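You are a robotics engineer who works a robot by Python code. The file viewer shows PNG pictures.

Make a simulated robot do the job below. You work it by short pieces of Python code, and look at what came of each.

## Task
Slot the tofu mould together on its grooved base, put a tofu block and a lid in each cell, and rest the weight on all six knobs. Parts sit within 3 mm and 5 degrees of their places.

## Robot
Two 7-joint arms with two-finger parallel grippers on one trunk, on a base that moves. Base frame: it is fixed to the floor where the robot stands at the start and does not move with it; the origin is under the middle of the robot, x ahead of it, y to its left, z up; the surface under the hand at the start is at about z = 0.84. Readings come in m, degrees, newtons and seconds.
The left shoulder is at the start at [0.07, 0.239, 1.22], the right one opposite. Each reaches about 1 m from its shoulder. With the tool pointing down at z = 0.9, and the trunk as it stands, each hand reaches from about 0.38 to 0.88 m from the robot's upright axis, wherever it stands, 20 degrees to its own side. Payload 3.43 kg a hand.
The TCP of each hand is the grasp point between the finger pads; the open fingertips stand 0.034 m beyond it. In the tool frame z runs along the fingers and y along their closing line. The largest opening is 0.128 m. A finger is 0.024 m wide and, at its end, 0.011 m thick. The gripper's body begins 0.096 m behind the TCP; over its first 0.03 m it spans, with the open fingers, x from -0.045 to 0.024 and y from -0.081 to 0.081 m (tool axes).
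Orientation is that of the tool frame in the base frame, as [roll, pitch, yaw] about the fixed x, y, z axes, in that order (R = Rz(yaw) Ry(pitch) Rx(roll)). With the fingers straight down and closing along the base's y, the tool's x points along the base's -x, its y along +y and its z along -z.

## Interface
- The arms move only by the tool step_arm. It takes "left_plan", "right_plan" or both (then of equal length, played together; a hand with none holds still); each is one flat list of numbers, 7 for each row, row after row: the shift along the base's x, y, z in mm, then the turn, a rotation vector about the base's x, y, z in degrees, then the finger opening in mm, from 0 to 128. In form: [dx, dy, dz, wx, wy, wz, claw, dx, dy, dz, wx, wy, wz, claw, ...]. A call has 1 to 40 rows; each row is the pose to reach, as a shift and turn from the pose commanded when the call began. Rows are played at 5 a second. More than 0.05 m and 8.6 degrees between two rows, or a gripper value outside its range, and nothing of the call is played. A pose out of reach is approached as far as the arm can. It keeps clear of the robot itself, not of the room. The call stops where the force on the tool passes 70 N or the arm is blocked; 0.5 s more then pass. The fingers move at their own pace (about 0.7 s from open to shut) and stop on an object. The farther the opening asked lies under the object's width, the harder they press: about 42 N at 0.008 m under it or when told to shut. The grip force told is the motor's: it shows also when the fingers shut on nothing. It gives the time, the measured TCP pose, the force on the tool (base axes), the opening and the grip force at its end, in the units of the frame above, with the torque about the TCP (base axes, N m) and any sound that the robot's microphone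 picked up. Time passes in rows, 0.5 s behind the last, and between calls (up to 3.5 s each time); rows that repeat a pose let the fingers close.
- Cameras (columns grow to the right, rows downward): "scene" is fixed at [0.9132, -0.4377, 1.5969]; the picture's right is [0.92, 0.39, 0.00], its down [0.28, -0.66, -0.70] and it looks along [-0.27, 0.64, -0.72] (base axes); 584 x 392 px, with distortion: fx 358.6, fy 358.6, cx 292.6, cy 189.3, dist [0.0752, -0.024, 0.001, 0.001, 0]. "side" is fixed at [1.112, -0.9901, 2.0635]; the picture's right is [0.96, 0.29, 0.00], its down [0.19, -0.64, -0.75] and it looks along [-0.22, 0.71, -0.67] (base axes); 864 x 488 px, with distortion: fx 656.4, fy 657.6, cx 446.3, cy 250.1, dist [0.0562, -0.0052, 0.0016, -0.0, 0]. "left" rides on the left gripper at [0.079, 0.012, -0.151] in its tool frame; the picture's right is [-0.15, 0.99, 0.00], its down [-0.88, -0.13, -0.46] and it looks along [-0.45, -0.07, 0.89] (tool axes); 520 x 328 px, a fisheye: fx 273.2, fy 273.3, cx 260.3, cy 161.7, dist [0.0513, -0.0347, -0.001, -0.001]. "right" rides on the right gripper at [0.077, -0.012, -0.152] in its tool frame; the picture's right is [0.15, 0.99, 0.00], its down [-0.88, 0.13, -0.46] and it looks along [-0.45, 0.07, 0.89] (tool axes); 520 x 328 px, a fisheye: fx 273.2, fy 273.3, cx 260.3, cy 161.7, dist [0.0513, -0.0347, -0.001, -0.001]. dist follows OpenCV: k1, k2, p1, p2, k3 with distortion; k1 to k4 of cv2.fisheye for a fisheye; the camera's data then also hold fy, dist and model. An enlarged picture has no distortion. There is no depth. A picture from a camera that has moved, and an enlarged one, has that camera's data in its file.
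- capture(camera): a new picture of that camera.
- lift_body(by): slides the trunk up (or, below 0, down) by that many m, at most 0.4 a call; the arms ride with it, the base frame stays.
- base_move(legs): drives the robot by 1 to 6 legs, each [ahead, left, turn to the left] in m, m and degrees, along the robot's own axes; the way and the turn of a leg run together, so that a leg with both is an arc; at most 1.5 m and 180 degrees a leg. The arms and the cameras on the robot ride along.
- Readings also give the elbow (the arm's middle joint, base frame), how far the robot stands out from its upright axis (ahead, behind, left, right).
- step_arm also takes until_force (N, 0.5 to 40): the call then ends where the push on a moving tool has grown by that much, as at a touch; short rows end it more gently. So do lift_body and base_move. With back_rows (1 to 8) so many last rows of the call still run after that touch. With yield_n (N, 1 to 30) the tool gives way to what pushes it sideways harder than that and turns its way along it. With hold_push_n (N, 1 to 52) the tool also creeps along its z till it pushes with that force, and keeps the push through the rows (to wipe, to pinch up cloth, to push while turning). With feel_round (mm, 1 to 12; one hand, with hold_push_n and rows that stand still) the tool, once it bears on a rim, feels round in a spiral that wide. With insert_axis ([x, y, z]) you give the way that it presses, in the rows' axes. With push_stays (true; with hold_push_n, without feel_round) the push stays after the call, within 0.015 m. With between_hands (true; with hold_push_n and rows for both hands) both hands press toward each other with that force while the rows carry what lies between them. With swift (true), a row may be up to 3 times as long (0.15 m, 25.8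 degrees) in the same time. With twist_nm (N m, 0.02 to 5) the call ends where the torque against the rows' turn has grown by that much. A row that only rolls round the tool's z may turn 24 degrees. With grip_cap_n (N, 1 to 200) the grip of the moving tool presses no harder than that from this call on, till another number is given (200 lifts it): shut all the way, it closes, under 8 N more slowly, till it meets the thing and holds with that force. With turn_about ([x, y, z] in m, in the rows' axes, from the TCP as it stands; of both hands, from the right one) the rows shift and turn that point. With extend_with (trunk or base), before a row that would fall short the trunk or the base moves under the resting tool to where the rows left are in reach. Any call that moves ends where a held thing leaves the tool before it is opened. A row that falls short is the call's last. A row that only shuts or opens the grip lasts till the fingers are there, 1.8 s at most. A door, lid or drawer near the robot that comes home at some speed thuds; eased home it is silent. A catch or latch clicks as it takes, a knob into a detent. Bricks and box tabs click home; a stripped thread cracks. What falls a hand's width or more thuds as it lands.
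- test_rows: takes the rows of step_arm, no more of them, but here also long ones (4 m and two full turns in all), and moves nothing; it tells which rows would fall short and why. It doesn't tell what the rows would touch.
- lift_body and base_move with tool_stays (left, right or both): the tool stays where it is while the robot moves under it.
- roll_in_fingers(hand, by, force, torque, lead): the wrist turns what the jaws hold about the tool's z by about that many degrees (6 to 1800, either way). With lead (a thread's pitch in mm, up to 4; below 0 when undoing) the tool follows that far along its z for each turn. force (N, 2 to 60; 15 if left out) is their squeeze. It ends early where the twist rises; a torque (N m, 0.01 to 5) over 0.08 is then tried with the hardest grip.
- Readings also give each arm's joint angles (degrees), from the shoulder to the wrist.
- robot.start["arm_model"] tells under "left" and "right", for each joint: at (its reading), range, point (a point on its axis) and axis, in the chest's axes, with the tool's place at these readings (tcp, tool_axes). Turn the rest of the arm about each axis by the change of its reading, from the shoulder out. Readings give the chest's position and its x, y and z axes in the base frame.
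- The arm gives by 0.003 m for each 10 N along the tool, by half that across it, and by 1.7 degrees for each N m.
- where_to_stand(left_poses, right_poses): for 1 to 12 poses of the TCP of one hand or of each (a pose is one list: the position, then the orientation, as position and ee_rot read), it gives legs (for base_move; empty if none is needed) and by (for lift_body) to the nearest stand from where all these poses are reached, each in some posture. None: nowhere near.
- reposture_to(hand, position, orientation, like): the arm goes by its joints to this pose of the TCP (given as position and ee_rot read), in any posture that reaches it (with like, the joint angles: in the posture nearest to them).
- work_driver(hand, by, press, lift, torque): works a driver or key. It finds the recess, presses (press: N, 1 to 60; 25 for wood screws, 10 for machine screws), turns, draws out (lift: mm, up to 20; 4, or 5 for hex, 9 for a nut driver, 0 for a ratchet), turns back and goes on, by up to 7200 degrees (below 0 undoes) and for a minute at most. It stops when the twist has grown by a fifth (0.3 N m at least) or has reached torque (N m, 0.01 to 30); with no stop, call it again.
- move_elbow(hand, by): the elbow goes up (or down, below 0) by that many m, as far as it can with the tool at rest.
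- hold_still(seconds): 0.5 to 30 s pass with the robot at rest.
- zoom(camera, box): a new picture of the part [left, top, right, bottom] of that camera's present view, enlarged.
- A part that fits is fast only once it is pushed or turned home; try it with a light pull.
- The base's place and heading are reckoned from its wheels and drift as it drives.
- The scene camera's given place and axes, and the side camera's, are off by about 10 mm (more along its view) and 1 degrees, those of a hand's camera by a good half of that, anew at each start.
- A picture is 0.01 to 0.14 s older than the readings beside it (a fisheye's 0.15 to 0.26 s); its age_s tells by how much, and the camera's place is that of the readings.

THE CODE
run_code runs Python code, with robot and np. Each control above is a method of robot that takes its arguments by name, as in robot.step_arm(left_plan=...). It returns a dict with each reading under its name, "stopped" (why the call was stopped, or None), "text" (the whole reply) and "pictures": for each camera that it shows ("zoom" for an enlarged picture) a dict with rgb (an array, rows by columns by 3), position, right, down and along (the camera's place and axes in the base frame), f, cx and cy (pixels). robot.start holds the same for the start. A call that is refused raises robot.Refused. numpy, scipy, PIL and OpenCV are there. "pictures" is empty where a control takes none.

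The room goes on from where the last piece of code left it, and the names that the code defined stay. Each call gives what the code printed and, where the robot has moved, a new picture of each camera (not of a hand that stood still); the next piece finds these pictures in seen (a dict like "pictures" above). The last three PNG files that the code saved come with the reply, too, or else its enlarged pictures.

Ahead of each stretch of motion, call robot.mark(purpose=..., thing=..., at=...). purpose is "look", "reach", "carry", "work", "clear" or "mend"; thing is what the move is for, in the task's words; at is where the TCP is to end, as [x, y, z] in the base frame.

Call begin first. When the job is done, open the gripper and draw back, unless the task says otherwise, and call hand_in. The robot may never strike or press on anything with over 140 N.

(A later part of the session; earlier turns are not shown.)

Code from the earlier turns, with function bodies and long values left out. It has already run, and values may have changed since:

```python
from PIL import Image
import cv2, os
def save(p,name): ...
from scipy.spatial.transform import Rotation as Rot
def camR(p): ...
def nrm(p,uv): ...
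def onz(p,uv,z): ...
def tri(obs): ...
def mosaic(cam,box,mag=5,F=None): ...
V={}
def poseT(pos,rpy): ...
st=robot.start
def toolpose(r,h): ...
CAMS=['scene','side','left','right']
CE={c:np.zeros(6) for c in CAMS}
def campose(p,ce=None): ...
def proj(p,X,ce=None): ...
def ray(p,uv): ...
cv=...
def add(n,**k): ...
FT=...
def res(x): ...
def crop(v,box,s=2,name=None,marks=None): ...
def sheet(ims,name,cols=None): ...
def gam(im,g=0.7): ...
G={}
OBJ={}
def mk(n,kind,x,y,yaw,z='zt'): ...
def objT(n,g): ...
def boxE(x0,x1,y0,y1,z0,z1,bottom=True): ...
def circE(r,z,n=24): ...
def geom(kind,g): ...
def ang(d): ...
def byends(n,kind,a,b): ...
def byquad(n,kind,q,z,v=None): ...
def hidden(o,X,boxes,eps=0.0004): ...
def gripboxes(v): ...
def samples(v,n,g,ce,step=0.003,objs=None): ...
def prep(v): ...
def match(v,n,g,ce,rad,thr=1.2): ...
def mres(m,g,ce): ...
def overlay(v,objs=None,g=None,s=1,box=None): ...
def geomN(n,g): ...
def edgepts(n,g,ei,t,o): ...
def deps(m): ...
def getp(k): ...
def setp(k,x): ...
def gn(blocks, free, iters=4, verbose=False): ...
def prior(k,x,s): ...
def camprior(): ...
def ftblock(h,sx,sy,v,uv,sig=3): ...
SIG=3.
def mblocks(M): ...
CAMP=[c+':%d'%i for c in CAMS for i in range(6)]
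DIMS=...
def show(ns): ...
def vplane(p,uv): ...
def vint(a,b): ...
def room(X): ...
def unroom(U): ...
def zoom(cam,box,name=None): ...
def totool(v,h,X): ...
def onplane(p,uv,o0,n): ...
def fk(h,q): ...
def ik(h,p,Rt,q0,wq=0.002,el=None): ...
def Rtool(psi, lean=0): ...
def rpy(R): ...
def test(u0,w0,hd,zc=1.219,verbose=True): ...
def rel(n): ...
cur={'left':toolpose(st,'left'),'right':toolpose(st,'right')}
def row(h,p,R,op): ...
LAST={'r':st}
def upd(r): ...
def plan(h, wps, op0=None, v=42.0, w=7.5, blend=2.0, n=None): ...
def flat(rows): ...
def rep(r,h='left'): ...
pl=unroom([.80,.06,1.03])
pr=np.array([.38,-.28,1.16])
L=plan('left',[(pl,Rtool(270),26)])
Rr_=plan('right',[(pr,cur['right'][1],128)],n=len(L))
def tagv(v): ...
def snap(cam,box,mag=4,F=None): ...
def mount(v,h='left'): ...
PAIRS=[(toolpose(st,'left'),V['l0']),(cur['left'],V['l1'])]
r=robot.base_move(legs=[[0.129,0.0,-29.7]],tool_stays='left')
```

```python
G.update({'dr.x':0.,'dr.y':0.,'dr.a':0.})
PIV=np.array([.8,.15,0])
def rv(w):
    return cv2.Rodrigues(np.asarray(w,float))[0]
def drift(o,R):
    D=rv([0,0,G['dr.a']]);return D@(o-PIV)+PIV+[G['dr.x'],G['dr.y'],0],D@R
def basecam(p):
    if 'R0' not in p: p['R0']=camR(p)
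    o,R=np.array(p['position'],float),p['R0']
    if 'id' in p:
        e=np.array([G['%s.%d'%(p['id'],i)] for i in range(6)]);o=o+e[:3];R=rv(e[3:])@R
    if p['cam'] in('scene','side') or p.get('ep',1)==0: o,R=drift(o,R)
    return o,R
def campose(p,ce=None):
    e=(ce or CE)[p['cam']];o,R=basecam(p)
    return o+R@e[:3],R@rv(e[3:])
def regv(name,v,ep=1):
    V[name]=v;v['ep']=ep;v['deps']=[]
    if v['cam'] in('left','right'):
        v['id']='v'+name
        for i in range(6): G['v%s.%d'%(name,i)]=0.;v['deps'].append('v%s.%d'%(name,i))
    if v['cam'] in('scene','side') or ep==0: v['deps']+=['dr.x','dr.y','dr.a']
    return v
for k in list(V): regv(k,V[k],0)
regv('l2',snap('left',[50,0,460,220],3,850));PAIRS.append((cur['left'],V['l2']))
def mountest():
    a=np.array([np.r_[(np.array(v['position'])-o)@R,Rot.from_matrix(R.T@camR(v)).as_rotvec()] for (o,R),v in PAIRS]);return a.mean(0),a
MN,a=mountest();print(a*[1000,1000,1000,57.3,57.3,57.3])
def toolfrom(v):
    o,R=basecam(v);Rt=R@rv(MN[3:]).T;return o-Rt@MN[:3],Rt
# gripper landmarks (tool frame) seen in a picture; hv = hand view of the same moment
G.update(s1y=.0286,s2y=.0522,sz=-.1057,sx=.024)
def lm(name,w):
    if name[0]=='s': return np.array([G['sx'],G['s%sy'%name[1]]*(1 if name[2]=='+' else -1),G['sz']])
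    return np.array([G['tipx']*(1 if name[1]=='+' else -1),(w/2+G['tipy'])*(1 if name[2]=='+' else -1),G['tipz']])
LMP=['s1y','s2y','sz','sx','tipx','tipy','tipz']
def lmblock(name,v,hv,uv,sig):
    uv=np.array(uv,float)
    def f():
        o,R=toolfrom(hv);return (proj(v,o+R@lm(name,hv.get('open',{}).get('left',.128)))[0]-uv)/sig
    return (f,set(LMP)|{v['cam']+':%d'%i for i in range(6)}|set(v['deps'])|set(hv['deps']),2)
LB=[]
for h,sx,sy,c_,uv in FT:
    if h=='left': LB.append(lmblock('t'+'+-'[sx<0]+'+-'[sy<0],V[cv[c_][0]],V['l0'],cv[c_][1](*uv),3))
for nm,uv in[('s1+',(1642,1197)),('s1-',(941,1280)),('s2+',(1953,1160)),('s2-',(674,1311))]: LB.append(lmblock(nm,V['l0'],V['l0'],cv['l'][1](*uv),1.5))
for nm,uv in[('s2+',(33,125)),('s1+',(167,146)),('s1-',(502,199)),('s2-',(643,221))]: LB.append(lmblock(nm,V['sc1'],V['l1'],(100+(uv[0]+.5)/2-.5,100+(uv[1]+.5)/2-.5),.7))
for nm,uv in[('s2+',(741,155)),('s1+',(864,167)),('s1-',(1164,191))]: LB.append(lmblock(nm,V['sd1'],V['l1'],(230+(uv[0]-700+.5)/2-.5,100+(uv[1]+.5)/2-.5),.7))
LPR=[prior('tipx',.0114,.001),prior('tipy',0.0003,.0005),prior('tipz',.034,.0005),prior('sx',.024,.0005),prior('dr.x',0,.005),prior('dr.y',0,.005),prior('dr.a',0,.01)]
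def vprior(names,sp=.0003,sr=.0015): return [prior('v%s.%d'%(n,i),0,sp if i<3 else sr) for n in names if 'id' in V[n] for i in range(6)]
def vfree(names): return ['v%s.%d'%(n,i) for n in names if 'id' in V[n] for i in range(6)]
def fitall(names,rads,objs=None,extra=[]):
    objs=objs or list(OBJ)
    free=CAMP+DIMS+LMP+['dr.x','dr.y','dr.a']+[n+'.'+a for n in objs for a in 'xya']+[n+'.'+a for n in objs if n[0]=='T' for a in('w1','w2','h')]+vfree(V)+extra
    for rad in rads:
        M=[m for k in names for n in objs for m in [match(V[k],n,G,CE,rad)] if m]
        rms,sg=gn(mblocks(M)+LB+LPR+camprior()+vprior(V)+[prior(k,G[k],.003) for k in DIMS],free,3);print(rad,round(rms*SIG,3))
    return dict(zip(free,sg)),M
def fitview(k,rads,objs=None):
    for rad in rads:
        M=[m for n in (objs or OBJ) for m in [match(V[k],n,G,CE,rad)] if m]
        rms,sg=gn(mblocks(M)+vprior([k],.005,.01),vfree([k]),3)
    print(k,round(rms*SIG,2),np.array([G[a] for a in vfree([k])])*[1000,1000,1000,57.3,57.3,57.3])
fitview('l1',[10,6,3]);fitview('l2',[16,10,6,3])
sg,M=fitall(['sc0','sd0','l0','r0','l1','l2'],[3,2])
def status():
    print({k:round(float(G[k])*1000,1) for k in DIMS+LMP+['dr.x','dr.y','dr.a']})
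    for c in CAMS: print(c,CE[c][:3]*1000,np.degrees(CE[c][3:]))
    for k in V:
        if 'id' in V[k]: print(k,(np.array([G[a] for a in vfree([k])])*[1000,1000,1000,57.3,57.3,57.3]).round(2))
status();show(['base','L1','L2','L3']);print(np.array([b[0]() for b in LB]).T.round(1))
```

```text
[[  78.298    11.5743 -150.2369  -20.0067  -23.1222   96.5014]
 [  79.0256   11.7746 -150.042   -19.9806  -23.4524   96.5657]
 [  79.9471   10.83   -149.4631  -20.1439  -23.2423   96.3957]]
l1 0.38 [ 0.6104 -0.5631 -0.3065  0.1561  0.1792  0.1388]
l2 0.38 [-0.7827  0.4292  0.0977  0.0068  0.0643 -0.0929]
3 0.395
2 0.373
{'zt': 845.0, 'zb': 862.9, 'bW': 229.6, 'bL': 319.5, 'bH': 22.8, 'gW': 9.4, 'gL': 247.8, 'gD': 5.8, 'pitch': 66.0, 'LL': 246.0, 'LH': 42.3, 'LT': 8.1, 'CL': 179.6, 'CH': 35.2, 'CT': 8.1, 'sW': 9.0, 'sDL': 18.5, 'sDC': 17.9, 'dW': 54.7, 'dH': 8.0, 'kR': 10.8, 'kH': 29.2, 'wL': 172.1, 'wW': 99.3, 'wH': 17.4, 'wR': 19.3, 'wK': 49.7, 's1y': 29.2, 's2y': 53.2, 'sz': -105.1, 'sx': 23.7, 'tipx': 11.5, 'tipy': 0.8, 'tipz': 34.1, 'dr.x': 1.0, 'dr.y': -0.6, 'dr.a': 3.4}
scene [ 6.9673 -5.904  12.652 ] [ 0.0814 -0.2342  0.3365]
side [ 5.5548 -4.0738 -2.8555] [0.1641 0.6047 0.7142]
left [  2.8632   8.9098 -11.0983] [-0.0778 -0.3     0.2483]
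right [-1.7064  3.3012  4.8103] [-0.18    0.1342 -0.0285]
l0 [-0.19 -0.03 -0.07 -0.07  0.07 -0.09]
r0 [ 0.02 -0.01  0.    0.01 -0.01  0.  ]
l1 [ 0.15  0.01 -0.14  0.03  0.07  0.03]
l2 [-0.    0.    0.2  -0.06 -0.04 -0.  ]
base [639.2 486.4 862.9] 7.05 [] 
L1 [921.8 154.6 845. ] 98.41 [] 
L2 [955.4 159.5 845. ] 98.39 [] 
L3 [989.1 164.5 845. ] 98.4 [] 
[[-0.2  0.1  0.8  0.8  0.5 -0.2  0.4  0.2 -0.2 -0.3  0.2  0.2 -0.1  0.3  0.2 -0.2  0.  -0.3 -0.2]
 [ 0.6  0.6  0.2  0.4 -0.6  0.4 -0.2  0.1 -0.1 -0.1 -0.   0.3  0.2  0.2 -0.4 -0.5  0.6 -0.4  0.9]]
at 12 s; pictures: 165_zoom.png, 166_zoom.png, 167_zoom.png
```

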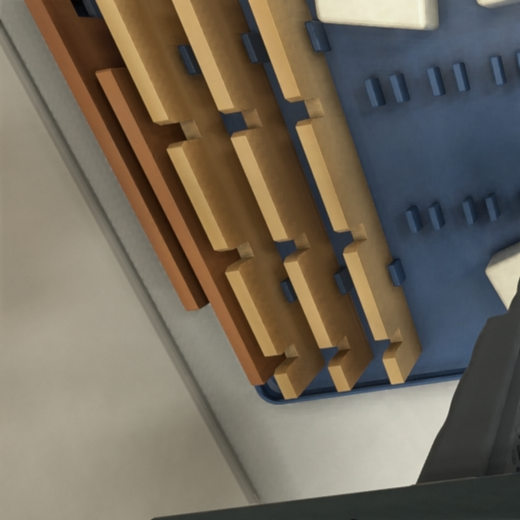

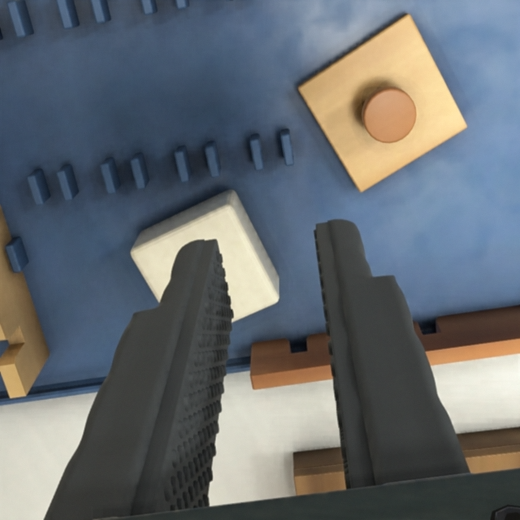

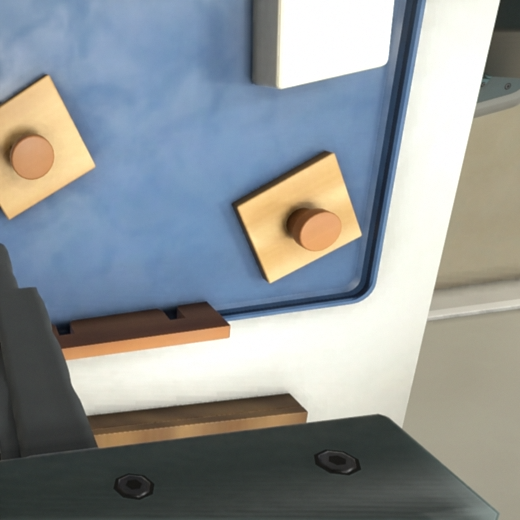

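```python
for i in range(6): G['mn%d'%i]=MN[i]
MNP=['mn%d'%i for i in range(6)]
def mnv(): return np.array([G[k] for k in MNP])
def toolfrom(v):
    m=mnv();o,R=basecam(v);Rt=R@rv(m[3:]).T;return o-Rt@m[:3],Rt
LMP=['s1y','s2y','sz','sx','tipx','tipy','tipz']+MNP
LB=[(f,d|set(MNP),c_) for f,d,c_ in LB]
def mnprior():
    m,a=mountest();s=1/np.sqrt(len(a))
    return [prior('mn%d'%i,m[i],(.0007 if i<3 else .0025)*s+(.0002 if i<3 else .0003)) for i in range(6)]+[prior('mn%d'%i,[.079,.012,-.151][i],.0004) for i in range(3)]
_camprior=camprior
def camprior(): return _camprior()+mnprior()
def quiet(): Image.new('RGB',(8,8)).save('q.png')
LOG=[];CMD={'p':None}
def upd(r):
    LAST['r']=r
    for h in('left','right'):
        if h+'_position' in r: cur[h]=toolpose(r,h)
    pic=r.get('pictures',{}).get('left') or robot.capture(camera='left')['pictures']['left']
    v={k:pic[k] for k in('position','right','down','along')};v['cam']='left';v['ep']=1
    PAIRS.append((cur['left'],v));LAST['pic']=pic
    cur['left']=toolfrom(v)
def go(wps,mark=None,rows=None,**kw):
    pk={k:kw.pop(k) for k in('v','w','blend','n') if k in kw};hold=kw.pop('hold',0)
    rows=rows or plan('left',wps,**pk);rows=rows+[rows[-1]]*hold
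    t=robot.test_rows(left_plan=flat(rows))['text']
    if 'every row is in reach' not in t: raise Exception(t)
    if mark: robot.mark(purpose=mark[0],thing=mark[1],at=[float(a) for a in wps[-1][0]])
    r=robot.step_arm(left_plan=flat(rows),**kw);upd(r);rep(r)
    p,R=cur['left'];e=room(p-wps[-1][0])*1000;er=room(Rot.from_matrix(R@wps[-1][1].T).as_rotvec(degrees=True))
    print('   rows',len(rows),'err mm',e.round(2),'deg',er.round(2),[l for l in r['text'].split('\n') if 'sound' in l or 'hear' in l])
    LOG.append((room(p),e,er));return r
def Ryaw(a,lean=0):  # a: base-frame direction of tool x in degrees
    return Rtool(a-8.06,lean)
sg,M=fitall(['sc0','sd0','l0','r0','l1','l2'],[2]);print(mnv()*1000)
cur['left']=toolfrom(V['l2'])
def deg(n): return np.degrees(G[n+'.a'])
c,R=objT('L1',G);top=c[2]+G['LH']
Rg=Ryaw(deg('L1')+180)
go([(np.r_[c[:2],top+.034+.03],Rg,20),(np.r_[c[:2],top+.034+.012],Rg,20,20)],mark=('reach','first long board of the mould'))
```

```text
2 0.371
[  78.9102   11.7682 -150.7003 -350.8416 -406.5738 1683.599 ]
t 14.3 stop None | left room [932.5  25.1 932.9] rot [-180.0, 0.3, -81.8] F [-0.9, -0.7, 0.2] T [0.04, 0.0, 0.02] w 0.0199 0.1 q [  97.   62. -124.   80.  -82.   64.  -37.] elbow [0.72  0.248 1.315] chest z 1.307
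   rows 7 err mm [ 0.08  0.38 -1.56] deg [ 0.15  0.03 -0.1 ] []
at 14 s; pictures: scene, left, side
```

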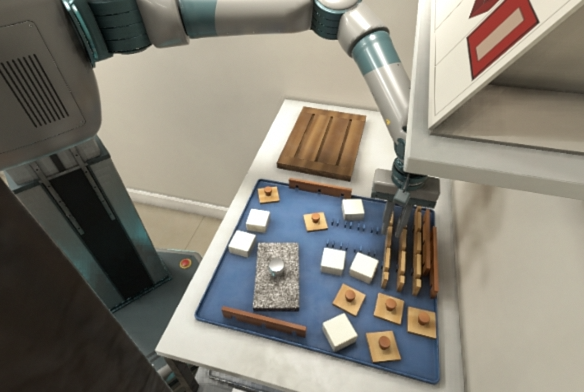

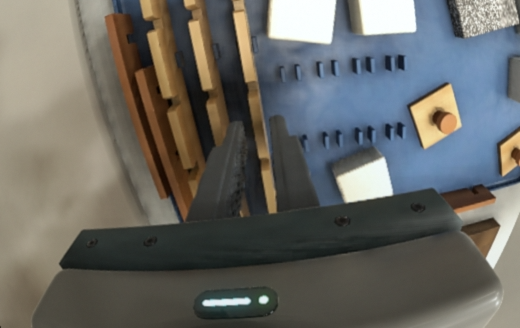

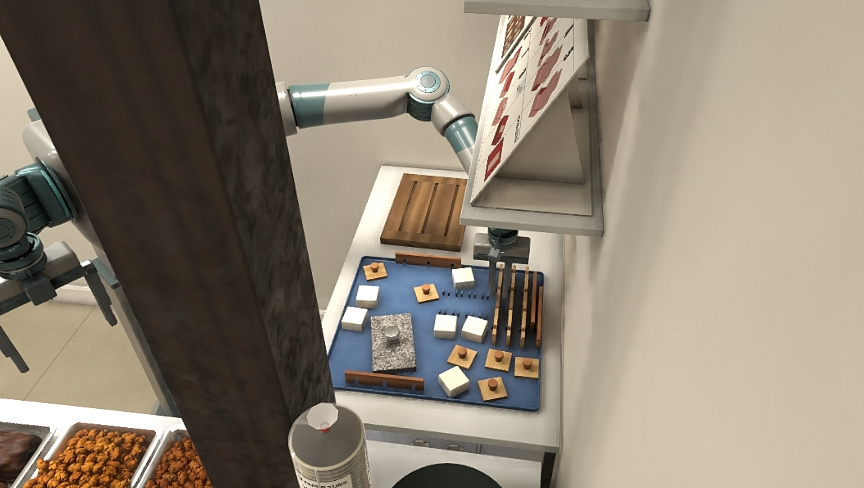

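```python
p_before=cur['left']
regv('l3',snap('left',[90,0,430,220],3,850))
print('settle',(toolfrom(V['l3'])[0]-p_before[0])*1000)
regv('sc3',snap('scene',[360,165,457,230],6));regv('sd3',snap('side',[440,225,584,306],6))
regv('scB',snap('scene',[268,100,375,185],6));regv('sdB',snap('side',[370,168,514,251],6))
fitview('l3',[8,4,2])
sheet([gam(crop(V['sc3'],[40,20,500,390],1.6)),gam(crop(V['sd3'],[180,20,600,400],1.6))],'b.png')
o,R=toolfrom(V['l3'])
for k in('sc3','sd3'): print(k,{nm:((proj(V[k],o+R@lm(nm,.02))[0]-([40,20] if k=='sc3' else [180,20])+.5)*1.6-.5).round(1).tolist() for nm in['s2+','s1+','s1-','s2-','t++','t+-']})
overlay(V['l3'],s=0.8).save('a.png')
```

```text
settle [0. 0. 0.]
l3 0.33 [ 0.1603 -0.9544  0.916  -0.044   0.0329 -0.0411]
sc3 {'s2+': [106.9, 261.0], 's1+': [214.8, 280.4], 's1-': [482.9, 328.7], 's2-': [595.2, 348.9], 't++': [191.8, 629.5], 't+-': [278.1, 646.6]}
sd3 {'s2+': [77.4, 281.6], 's1+': [174.9, 290.7], 's1-': [413.4, 312.7], 's2-': [511.9, 321.9], 't++': [227.7, 659.3], 't+-': [310.5, 667.4]}
at 14 s; pictures: b.png, a.png
```

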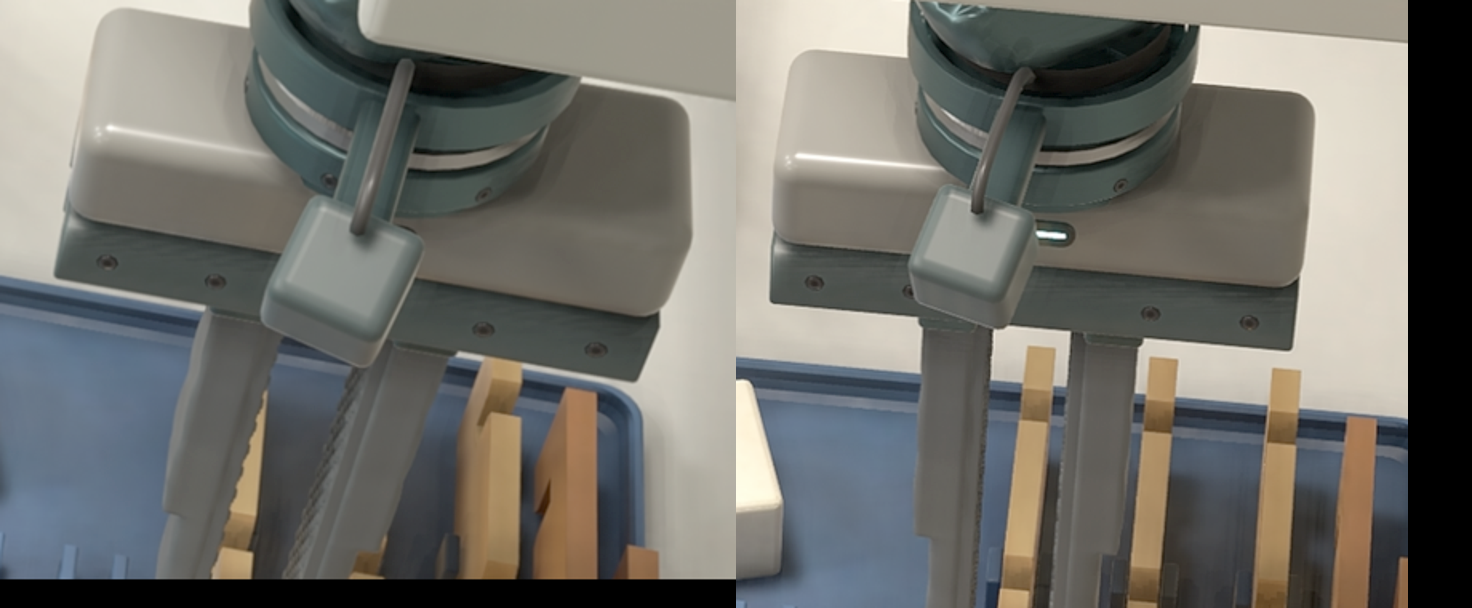

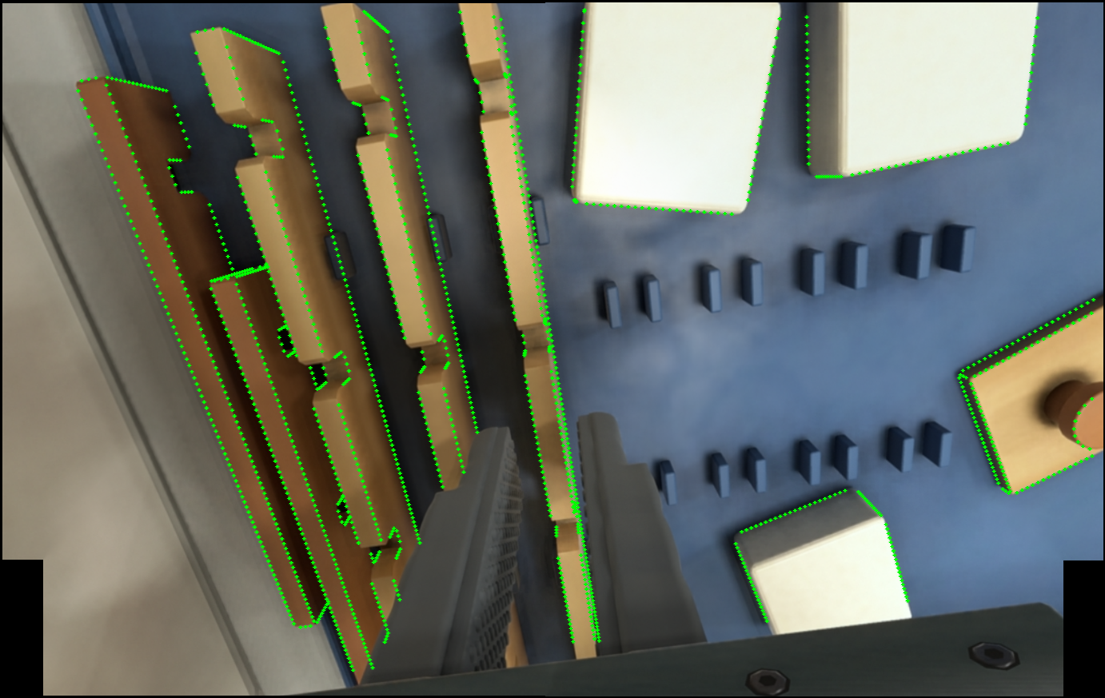

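```python
for nm,uv in[('s2+',(107,262)),('s1+',(215,281)),('s1-',(483,329)),('s2-',(596,349.5))]: LB.append(lmblock(nm,V['sc3'],V['l3'],(40+(uv[0]+.5)/1.6-.5,20+(uv[1]+.5)/1.6-.5),.7))
for nm,uv in[('s2+',(814,282.5)),('s1-',(1150,313)),('s2-',(1249,323))]: LB.append(lmblock(nm,V['sd3'],V['l3'],(180+(uv[0]-736+.5)/1.6-.5,20+(uv[1]+.5)/1.6-.5),.7))
def vprior(names,sp=.0005,sr=.0015): return [prior('v%s.%d'%(n,i),0,sp if i<3 else sr) for n in names if 'id' in V[n] for i in range(6)]
sg,M=fitall(['sc0','sd0','l0','r0','l1','l2','l3','scB','sdB'],[2,2]);status();print(mnv()*1000);show(['base','L1','L2','L3'])
cur['left']=toolfrom(V['l3']);p,R=cur['left'];c,Ro=objT('L1',G)
print('board in tool frame',(c+[0,0,G['LH']]-p)@R*1000,Rot.from_matrix(R.T@Ryaw(deg('L1')+180)).as_rotvec(degrees=True));quiet()
```

```text
2 0.363
2 0.362
{'zt': 843.8, 'zb': 861.7, 'bW': 229.8, 'bL': 319.9, 'bH': 22.8, 'gW': 9.4, 'gL': 248.0, 'gD': 5.9, 'pitch': 66.1, 'LL': 246.3, 'LH': 42.3, 'LT': 8.1, 'CL': 179.8, 'CH': 35.3, 'CT': 8.1, 'sW': 9.0, 'sDL': 18.5, 'sDC': 17.9, 'dW': 54.8, 'dH': 8.0, 'kR': 10.8, 'kH': 29.2, 'wL': 172.3, 'wW': 99.6, 'wH': 16.9, 'wR': 19.4, 'wK': 49.8, 's1y': 29.3, 's2y': 53.3, 'sz': -105.1, 'sx': 23.6, 'tipx': 11.5, 'tipy': 0.9, 'tipz': 34.1, 'mn0': 79.0, 'mn1': 11.6, 'mn2': -150.6, 'mn3': -350.6, 'mn4': -406.1, 'mn5': 1683.5, 'dr.x': 0.8, 'dr.y': 0.0, 'dr.a': 3.7}
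scene [ 7.4077 -4.9643 12.1978] [ 0.0829 -0.2659  0.3162]
side [ 6.498  -3.4221 -4.1847] [0.155  0.5735 0.6891]
left [  2.5304   8.5005 -10.6659] [-0.07   -0.2753  0.2329]
right [-2.3139  2.9085  5.3598] [-0.1797  0.151  -0.062 ]
l0 [-0.17  0.02 -0.18 -0.08  0.04 -0.08]
r0 [ 0.05 -0.03 -0.    0.01 -0.01  0.01]
l1 [ 0.07 -0.06 -0.32  0.03  0.06  0.04]
l2 [-0.18  0.42  0.01 -0.04 -0.04  0.03]
l3 [ 0.17 -0.42  0.48 -0.02  0.04 -0.01]
[  78.9509   11.6293 -150.5845 -350.5819 -406.1453 1683.4816]
base [638.7 487.1 861.7] 7.11 [] 
L1 [921.9 155.1 843.8] 98.47 [] 
L2 [955.6 160.1 843.8] 98.45 [] 
L3 [989.3 165.1 843.8] 98.46 [] 
board in tool frame [-0.5939  0.0921 45.3892] [ 0.0635  0.1627 -0.1745]
at 14 s; pictures: q.png
```

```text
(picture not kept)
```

```python
def grip(op,n=1,**kw):
    r=robot.step_arm(left_plan=[0,0,0,0,0,0,op]*n,**kw);upd(r);rep(r);return r
TH=np.radians(8.46);RM=Rot.from_euler('z',TH).as_matrix()
def Ryaw(a,lean=0): return Rtool(a-8.46,lean)
DEP=0.020
pg=np.r_[c[:2],c[2]+G['LH']-DEP+.034];Rg=Ryaw(deg('L1')+180)
rows=plan('left',[(pg,Rg,20,14)]);rows+=[rows[-1][:6]+[0.]]*3
r=go([(pg,Rg,0)],rows=rows,mark=('reach','first long board of the mould'))
```

```text
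t 16.6 stop None | left room [933.7  18.1 902.9] rot [180.0, -0.1, -81.3] F [0.0, 1.2, 1.4] T [0.02, -0.02, -0.03] w 0.0071 42.1 q [  93.   61. -123.   78.  -81.   60.  -37.] elbow [0.727 0.234 1.303] chest z 1.307
   rows 8 err mm [-1.04 -1.35  1.12] deg [-0.26  0.1   0.38] []
at 17 s; pictures: scene, left, side
```

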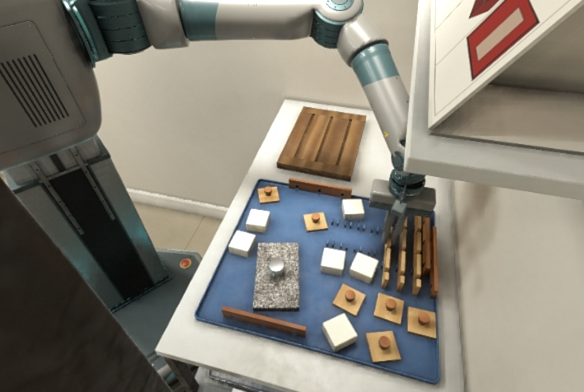

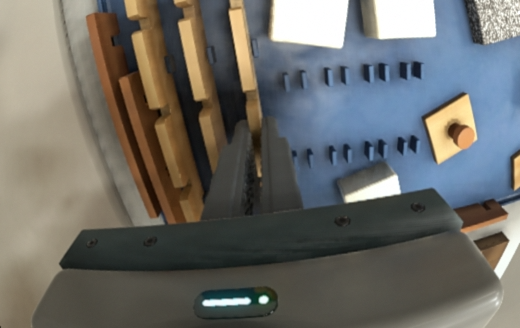

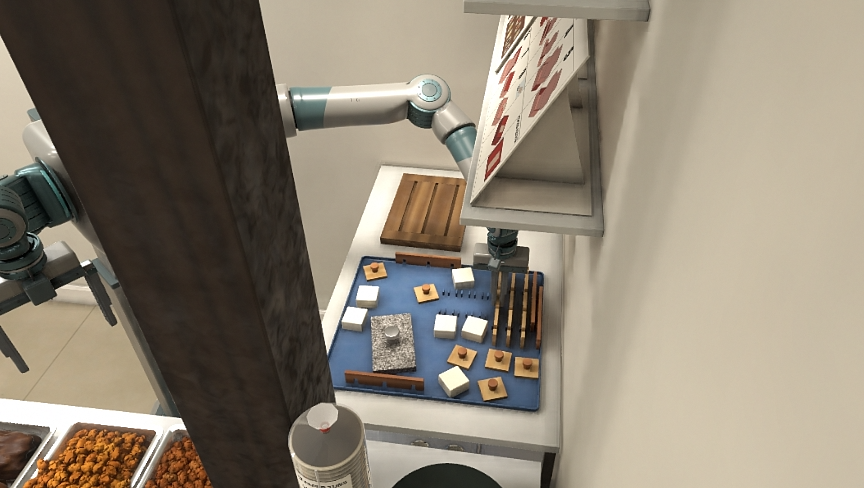

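```python
def clone(src,n):
    OBJ[n]=dict(OBJ[src])
    for k in list(G):
        if k.startswith(src+'.'): G[n+k[len(src):]]=G[k]
def setpose(n,c,R):
    z=G[OBJ[n]['z']] if OBJ[n]['z'] else 0;e=Rot.from_matrix(R).as_euler('xyz')
    for a,b in zip(['x','y','dz','rx','ry','a'],[c[0],c[1],c[2]-z,*e]): G[n+'.'+a]=b
P6=['x','y','dz','rx','ry','a']
def fitobj(n,views,rads,ps=P6,sp=.003,sr=.03):
    pr=[prior(n+'.'+a,G[n+'.'+a],sp if a in('x','y','dz') else sr) for a in ps]
    for rad in rads:
        M=[m for k in views for m in [match(V[k],n,G,CE,rad)] if m]
        rms,sg=gn(mblocks(M)+pr,[n+'.'+a for a in ps],3)
    print(' fit',n,'rms',round(rms*SIG,2),'n',[len(m['ei']) for m in M],'sd',(sg*[1000 if a in('x','y','dz') else 57.3 for a in ps]).round(2))
G0=dict(G)
regv('l4',snap('left',[90,0,430,220],3,850))
others=[n for n in OBJ if n!='L1']
fitview('l4',[8,4,2],others)
p,R=toolfrom(V['l4']);print('true err',room(p-pg)*1000,room(Rot.from_matrix(R@Rg.T).as_rotvec(degrees=True)))
fitobj('L1',['l4'],[6,3,2]);show(['L1'])
def inhand(n,v):
    p,R=toolfrom(V[v]);c,Ro=objT(n,G);return (c-p)@R,R.T@Ro
H=inhand('L1','l4');print(H[0]*1000,Rot.from_matrix(H[1]).as_euler('xyz',degrees=True));quiet()
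```

```text
l4 0.29 [ 1.2816  0.1202 -0.3096  0.0357  0.0492 -0.0428]
true err [ 0.1934 -1.312   0.8571] [-0.2159  0.144   0.3335]
 fit L1 rms 0.4 n [109] sd [0.24 0.73 2.06 0.24 1.45 0.16]
L1 [922.2 154.5 843.1] 98.79 [] [ 0.3 -0.4]
[-0.8968 -0.1132 57.8888] [-179.8743    0.6339 -179.9866]
at 17 s; pictures: q.png
```

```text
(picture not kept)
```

```python
G['L1.dz']=0;G['L1.ry']=0;fitobj('L1',['l4'],[3,2],['x','y','a','rx'])
H=inhand('L1','l4');print(H[0]*1000,Rot.from_matrix(H[1]).as_euler('xyz',degrees=True))
def toolfor(c,Ro,H):
    R=Ro@H[1].T;return c-R@H[0],R
def groove(i,h):
    cb,Rb=objT('base',G);return cb+Rb@[(i-1)*G['pitch'],0,h],Rb@rv([0,0,np.pi/2])
cur['left']=toolfrom(V['l4']);p,R=cur['left']
pt,Rt=toolfor(*groove(0,.005),H)
up=np.array([0,0,1.])
r=go([(p+up*.035,R,0,18),(p+up*.075+unroom([-.02,.02,0]),R,0,30),(pt+up*.05+unroom([.03,-.04,0]),Rt,0),(pt+up*.018,Rt,0,25),(pt,Rt,0,12)],mark=('carry','first long board to the near groove of the base'))
```

```text
fit L1 rms 0.42 n [107] sd [0.19 0.5  0.14 0.23]
[-0.8134 -0.0879 57.1862] [-179.9191    0.2155 -179.9654]
t 20.8 stop None | left room [636.8 391.9 924.3] rot [-179.8, -0.1, -83.1] F [-0.2, 0.1, 0.3] T [-0.02, 0.02, -0.04] w 0.0071 41.6 q [ 102.  131. -117.  118. -106.   78.  -63.] elbow [0.329 0.519 1.239] chest z 1.3071
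   rows 19 err mm [-0.83  1.66  1.54] deg [ 0.19 -0.15 -0.11] []
at 21 s; pictures: scene, left, side
```

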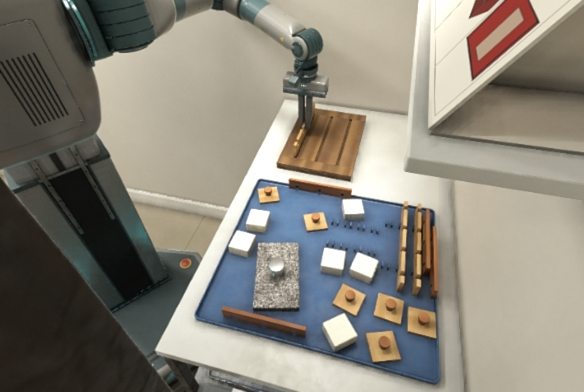

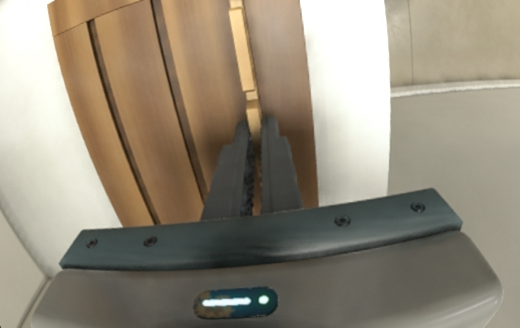

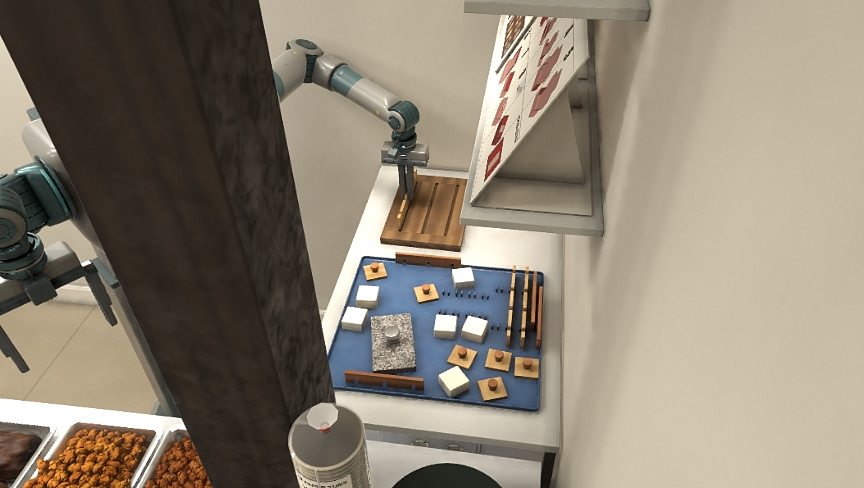

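```python
CNT=[10]
def snap3(lbox=[40,0,400,220]):
    CNT[0]+=1;k=CNT[0]
    regv('l%d'%k,snap('left',lbox,3,850));regv('sc%d'%k,snap('scene',[270,98,372,185],5.5));regv('sd%d'%k,snap('side',[372,166,516,247],6))
    return ['l%d'%k,'sc%d'%k,'sd%d'%k]
def attach(n,v,H):
    p,R=toolfrom(V[v]);setpose(n,p+R@H[0],R@H[1])
def relerr(n,c0,R0):
    c,R=objT(n,G);return (c-c0)@R0*1000,Rot.from_matrix(R0.T@R).as_rotvec(degrees=True)
ks=snap3()
attach('L1',ks[0],H)
fitview(ks[0],[8,4,2],['base']);attach('L1',ks[0],H)
print('by in-hand pose',relerr('L1',*groove(0,0)))
fitobj('L1',ks,[5,3,2]);print('by pictures',relerr('L1',*groove(0,0)))
H1=inhand('L1',ks[0]);print(H1[0]*1000,Rot.from_matrix(H1[1]).as_euler('xyz',degrees=True))
sheet([overlay(V[ks[0]],['base','L1'],s=.6),overlay(V[ks[1]],['base','L1'],s=1.1),overlay(V[ks[2]],['base','L1'],s=1.2,box=[0,0,500,480])],'a.png',2)
```

```text
l11 0.31 [ 0.3332  0.0415  1.0686 -0.0508  0.0991  0.0331]
by in-hand pose (array([1.7006, 0.8051, 7.5389]), array([-0.0457, -0.1568, -0.0728]))
 fit L1 rms 0.3 n [96, 176, 179] sd [0.14 0.5  0.38 0.18 0.24 0.07]
by pictures (array([0.223 , 0.6774, 6.0707]), array([-0.156 , -0.1027, -0.0077]))
[ 0.6627 -0.2134 58.6561] [179.9704   0.1615 179.9693]
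at 21 s; pictures: a.png
```

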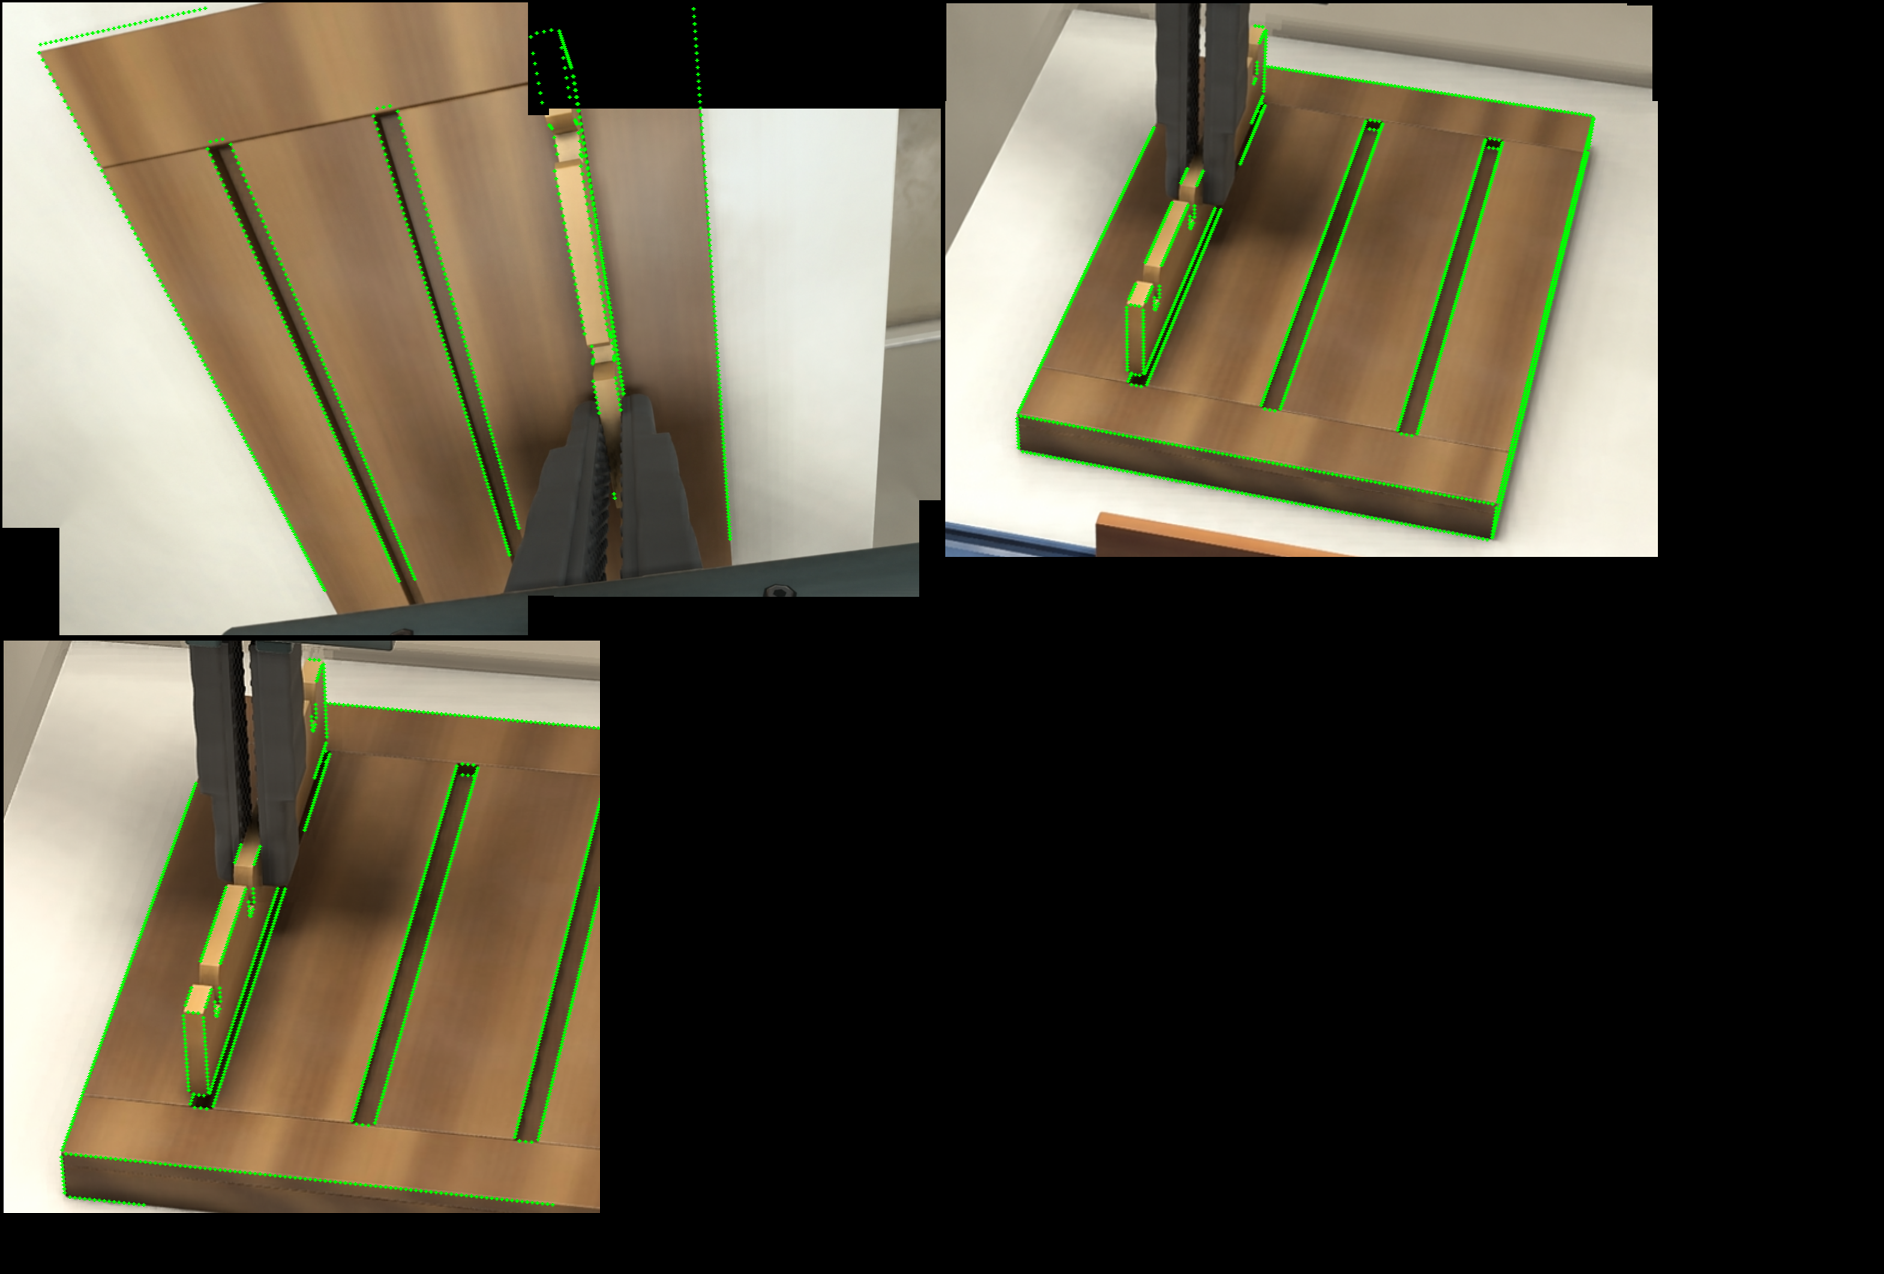

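```python
def fitjoint(n,ks,rads,static,H=None,ps=P6,sh=.0004):
    k=ks[0];free=vfree([k])+[n+'.'+a for a in ps]
    pr=vprior([k],.0015,.004)+[prior(n+'.'+a,G[n+'.'+a],.004 if a in('x','y','dz') else .03) for a in ps]
    if H is not None:
        def f():
            h=inhand(n,k);return np.r_[(h[0]-H[0])/sh,Rot.from_matrix(h[1]@H[1].T).as_rotvec()/.006]
        pr.append((f,set(free),None))
    for rad in rads:
        M=[m for kk in ks for m in [match(V[kk],n,G,CE,rad)] if m]+[m for s in static for m in [match(V[k],s,G,CE,rad)] if m]
        rms,sg=gn(mblocks(M)+pr,free,3)
    print(' joint',n,'rms',round(rms*SIG,2),'n',[len(m['ei']) for m in M],'view',(np.array([G[a] for a in vfree([k])])*[1000,1000,1000,57.3,57.3,57.3]).round(2),'sd',(sg[6:]*[1000 if a in('x','y','dz') else 57.3 for a in ps]).round(2))
def fitview(k,rads,objs=None):
    for rad in rads:
        M=[m for n in (objs or OBJ) for m in [match(V[k],n,G,CE,rad)] if m]
        B=[(f,d,c_*max(1,rad/2.5)) for f,d,c_ in mblocks(M)]
        rms,sg=gn(B+vprior([k],.003,.006),vfree([k]),3)
    print(k,round(rms*SIG,2),(np.array([G[a] for a in vfree([k])])*[1000,1000,1000,57.3,57.3,57.3]).round(2))
fitview(ks[0],[18,12,6,3,2],['base']);attach('L1',ks[0],H)
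print('by in-hand pose',relerr('L1',*groove(0,0)))
fitjoint('L1',ks,[5,3,2],['base']);print('by pictures',relerr('L1',*groove(0,0)))
H1=inhand('L1',ks[0]);print(H1[0]*1000,Rot.from_matrix(H1[1]).as_euler('xyz',degrees=True))
overlay(V[ks[0]],['base','L1'],s=.8,box=[0,0,1300,750]).save('a.png')
```

```text
l11 0.33 [ 0.49 -1.51  1.04 -0.07  0.08  0.03]
by in-hand pose (array([0.0632, 0.7929, 7.4886]), array([-0.0573, -0.1358, -0.0809]))
 joint L1 rms 0.33 n [103, 175, 178, 478] view [ 0.36 -1.44  0.99 -0.08  0.06  0.02] sd [0.15 0.48 0.42 0.19 0.25 0.07]
by pictures (array([0.19  , 0.6821, 6.0071]), array([-0.1762, -0.0865, -0.0116]))
[-0.9069 -0.198  58.5966] [179.9888   0.1802 179.9561]
at 21 s; pictures: a.png
```

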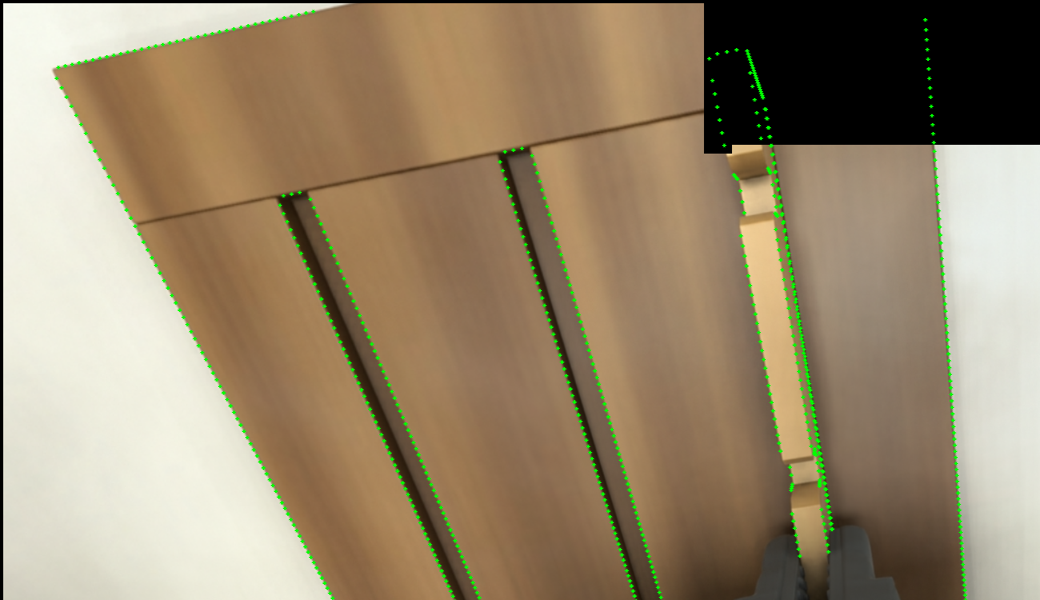

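```python
def lower(n,k,c0,R0,depth,thing,force=4.,first=.003,step=.003,op=0,**kw):
    # correct the held part onto the vertical line over (c0,R0) and go down to 'depth' below c0
    Hh=inhand(n,k);cur['left']=toolfrom(V[k]);c,R=objT(n,G);h=c[2]-c0[2]
    hs=list(np.arange(h-first,-depth+1e-4,-step))+[-depth]
    rows=[row('left',*toolfor(c0+up*x,R0,Hh),op) for x in hs];pe,Re=toolfor(c0-up*depth,R0,Hh)
    z0=LAST['r']['left_position'][2]
    r=go([(pe,Re,op)],rows=rows,mark=('carry',thing),until_force=force,**kw)
    print('   went down by',round((z0-r['left_position'][2])*1000,1),'from height',round(h*1000,1));return r
r=lower('L1',ks[0],*groove(0,0),G['gD']+.003,'first long board into the near groove')
print(r['text'][:400])
```

```text
t 22.5 stop stopped in row 5 (left hand): the force on the tool changed by as much as was asked; the commanded pose now lies on the row's line, as far along as the tool got | left room [638.5 389.9 913.7] rot [-180.0, -0.3, -83.2] F [0.5, -0.9, -0.6] T [0.04, 0.03, -0.02] w 0.0071 41.6 q [ 102.  131. -119.  117. -106.   76.  -63.] elbow [0.337 0.519 1.238] chest z 1.307
   rows 5 err mm [0.5  0.78 1.59] deg [-0.13 -0.08 -0.06] []
   went down by 10.6 from height 6.0
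clock: 22.5
left_position: [0.5742, 0.4796, 0.9137]
left_ee_rot: [-180.0, -0.3, -83.2]
left_contact_force: [0.5, -0.9, -0.6]
left_torque: [0.04, 0.03, -0.02]
left_grip_width: 0.0071
left_grip_force: 41.6
left_joint angles: [102.0, 130.8, -118.8, 117.2, -106.2, 76.2, -63.2]
left_elbow: [0.257, 0.563, 1.2378]
right_position: [0.3164, -0.4624, 1.2536]
right_ee_rot: [180.0, -0.1, 150.4]
right_contact_
at 23 s; pictures: scene, left, side
```

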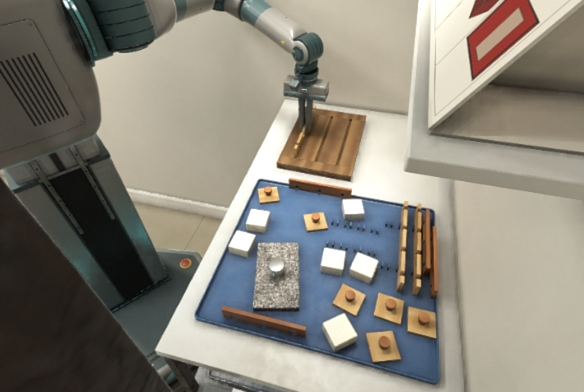

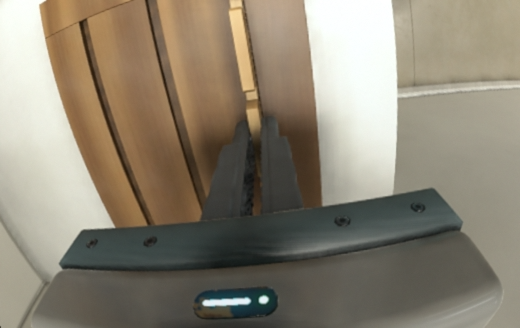

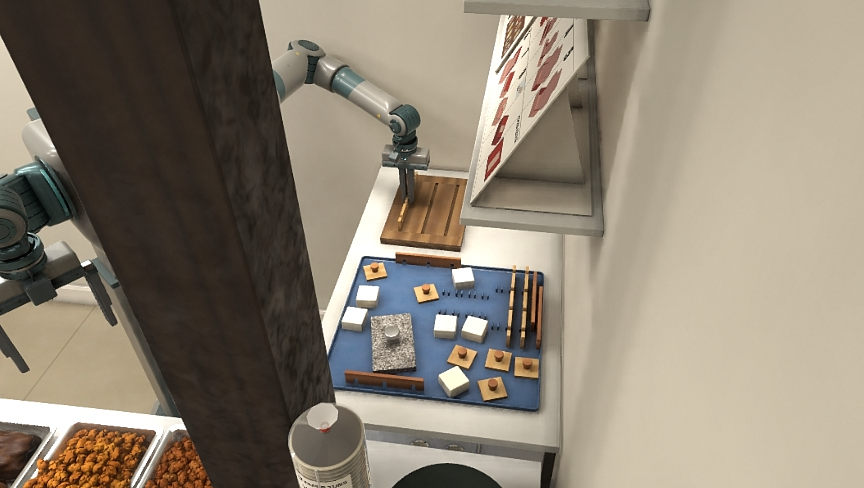

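```python
def snap2():
    CNT[0]+=1;k=CNT[0]
    regv('sc%d'%k,snap('scene',[270,98,372,185],5.5));regv('sd%d'%k,snap('side',[372,166,516,247],6))
    return ['sc%d'%k,'sd%d'%k]
k2=snap2();setpose('L1',*groove(0,-G['gD']));fitobj('L1',k2,[6,3,2]);print(relerr('L1',*groove(0,-G['gD'])))
sheet([crop(V[k2[0]],[50,200,350,420],2),crop(V[k2[1]],[50,220,350,440],2)],'a.png')
```

```text
fit L1 rms 0.28 n [113, 113] sd [0.93 2.25 1.78 0.7  0.29 0.1 ]
(array([ 0.2258, -0.4962, -0.0024]), array([-0.0844,  0.0392, -0.0401]))
at 23 s; pictures: a.png
```

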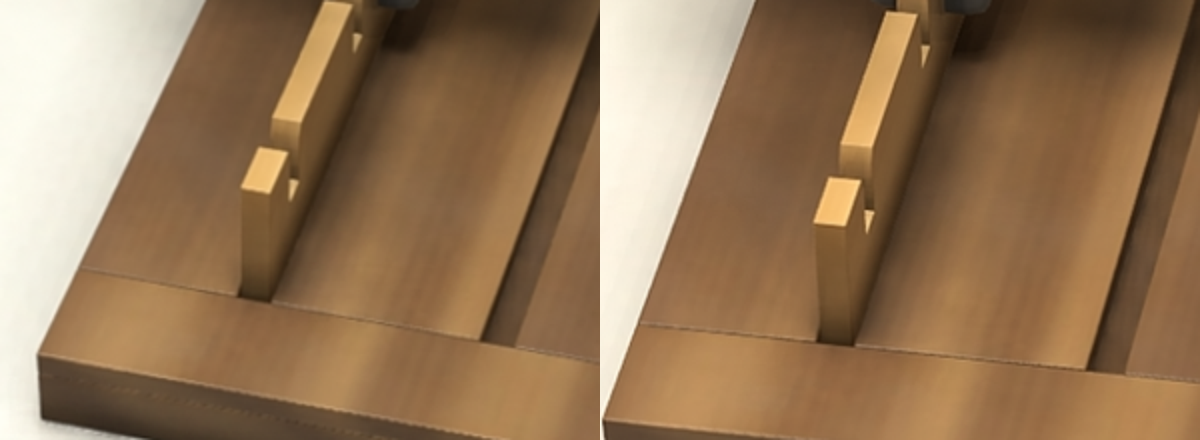

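```python
for k in V:
    if V[k]['cam']=='left' and V[k]['ep']==1:
        pt_,Rt_=toolfrom(V[k]);v={a:V[k][a] for a in('position','right','down','along','cam','ep')};pc,Rc=toolfrom(v);pr_,Rr2=V[k]['tools']['left']
        print(k,'cam',((pc-pt_)*1000).round(2),Rot.from_matrix(Rc@Rt_.T).as_rotvec(degrees=True).round(2),'reading',((pr_-pt_)*1000).round(2),Rot.from_matrix(Rr2@Rt_.T).as_rotvec(degrees=True).round(2))
# true tool pose now: from the seated board and its place in the fingers
cur['left']=toolfor(*objT('L1',G),H1);p,R=cur['left']
c,Ro=objT('L2',G);pg=np.r_[c[:2],c[2]+G['LH']-DEP+.034];Rg=Ryaw(deg('L2')+180)
robot.mark(purpose='clear',thing='first long board of the mould',at=(p+up*.04).tolist())
rows=[[0,0,0,0,0,0,20.]]*2+plan('left',[(p+up*.035,R,20,22)],blend=1.0)
r=go([(p+up*.035,R,20)],rows=rows)
rows=plan('left',[(p+up*.055+unroom([.03,-.04,0]),R,20),(pg+up*.055+unroom([-.015,.02,0]),Rg,20),(pg+up*.032,Rg,20,22),(pg,Rg,20,14)]);rows+=[rows[-1]]+[rows[-1][:6]+[0.]]*3
r=go([(pg,Rg,0)],rows=rows,mark=('reach','second long board of the mould'))
```

```text
l2 cam [ 0.13 -0.31  0.05] [ 0.04  0.04 -0.03] reading [-0.6   0.52  1.15] [ 0.03  0.   -0.11]
l3 cam [-0.09  0.48 -0.45] [ 0.02 -0.04  0.01] reading [-2.36  1.22  1.39] [ 0.15 -0.04 -0.1 ]
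l4 cam [-1.21 -0.21  0.26] [-0.04 -0.05  0.04] reading [-1.4   1.5   1.92] [ 0.14 -0.13 -0.11]
l11 cam [-0.19  1.65 -0.87] [ 0.08 -0.06 -0.02] reading [ 0.03  3.15 -2.01] [-0.   -0.04 -0.15]
t 24.3 stop None | left room [637.1 390.  948.7] rot [-180.0, -0.3, -83.1] F [-0.1, -0.9, 0.7] T [0.0, 0.0, -0.01] w 0.02 0.2 q [ 100.  132. -113.  119. -104.   80.  -63.] elbow [0.329 0.522 1.252] chest z 1.3094
   rows 5 err mm [-0.52 -0.58 -0.76] deg [-0.04  0.03  0.07] []
t 29.1 stop None | left room [969.1  20.6 899.1] rot [179.9, 0.2, -81.8] F [-0.8, 1.4, -0.2] T [-0.04, 0.01, 0.04] w 0.0069 42.0 q [  90.   58. -120.   69.  -78.   62.  -44.] elbow [0.73  0.212 1.29 ] chest z 1.3073
   rows 22 err mm [ 0.57  1.87 -2.17] deg [ 0.23 -0.07 -0.2 ] []
at 29 s; pictures: scene, left, side
```

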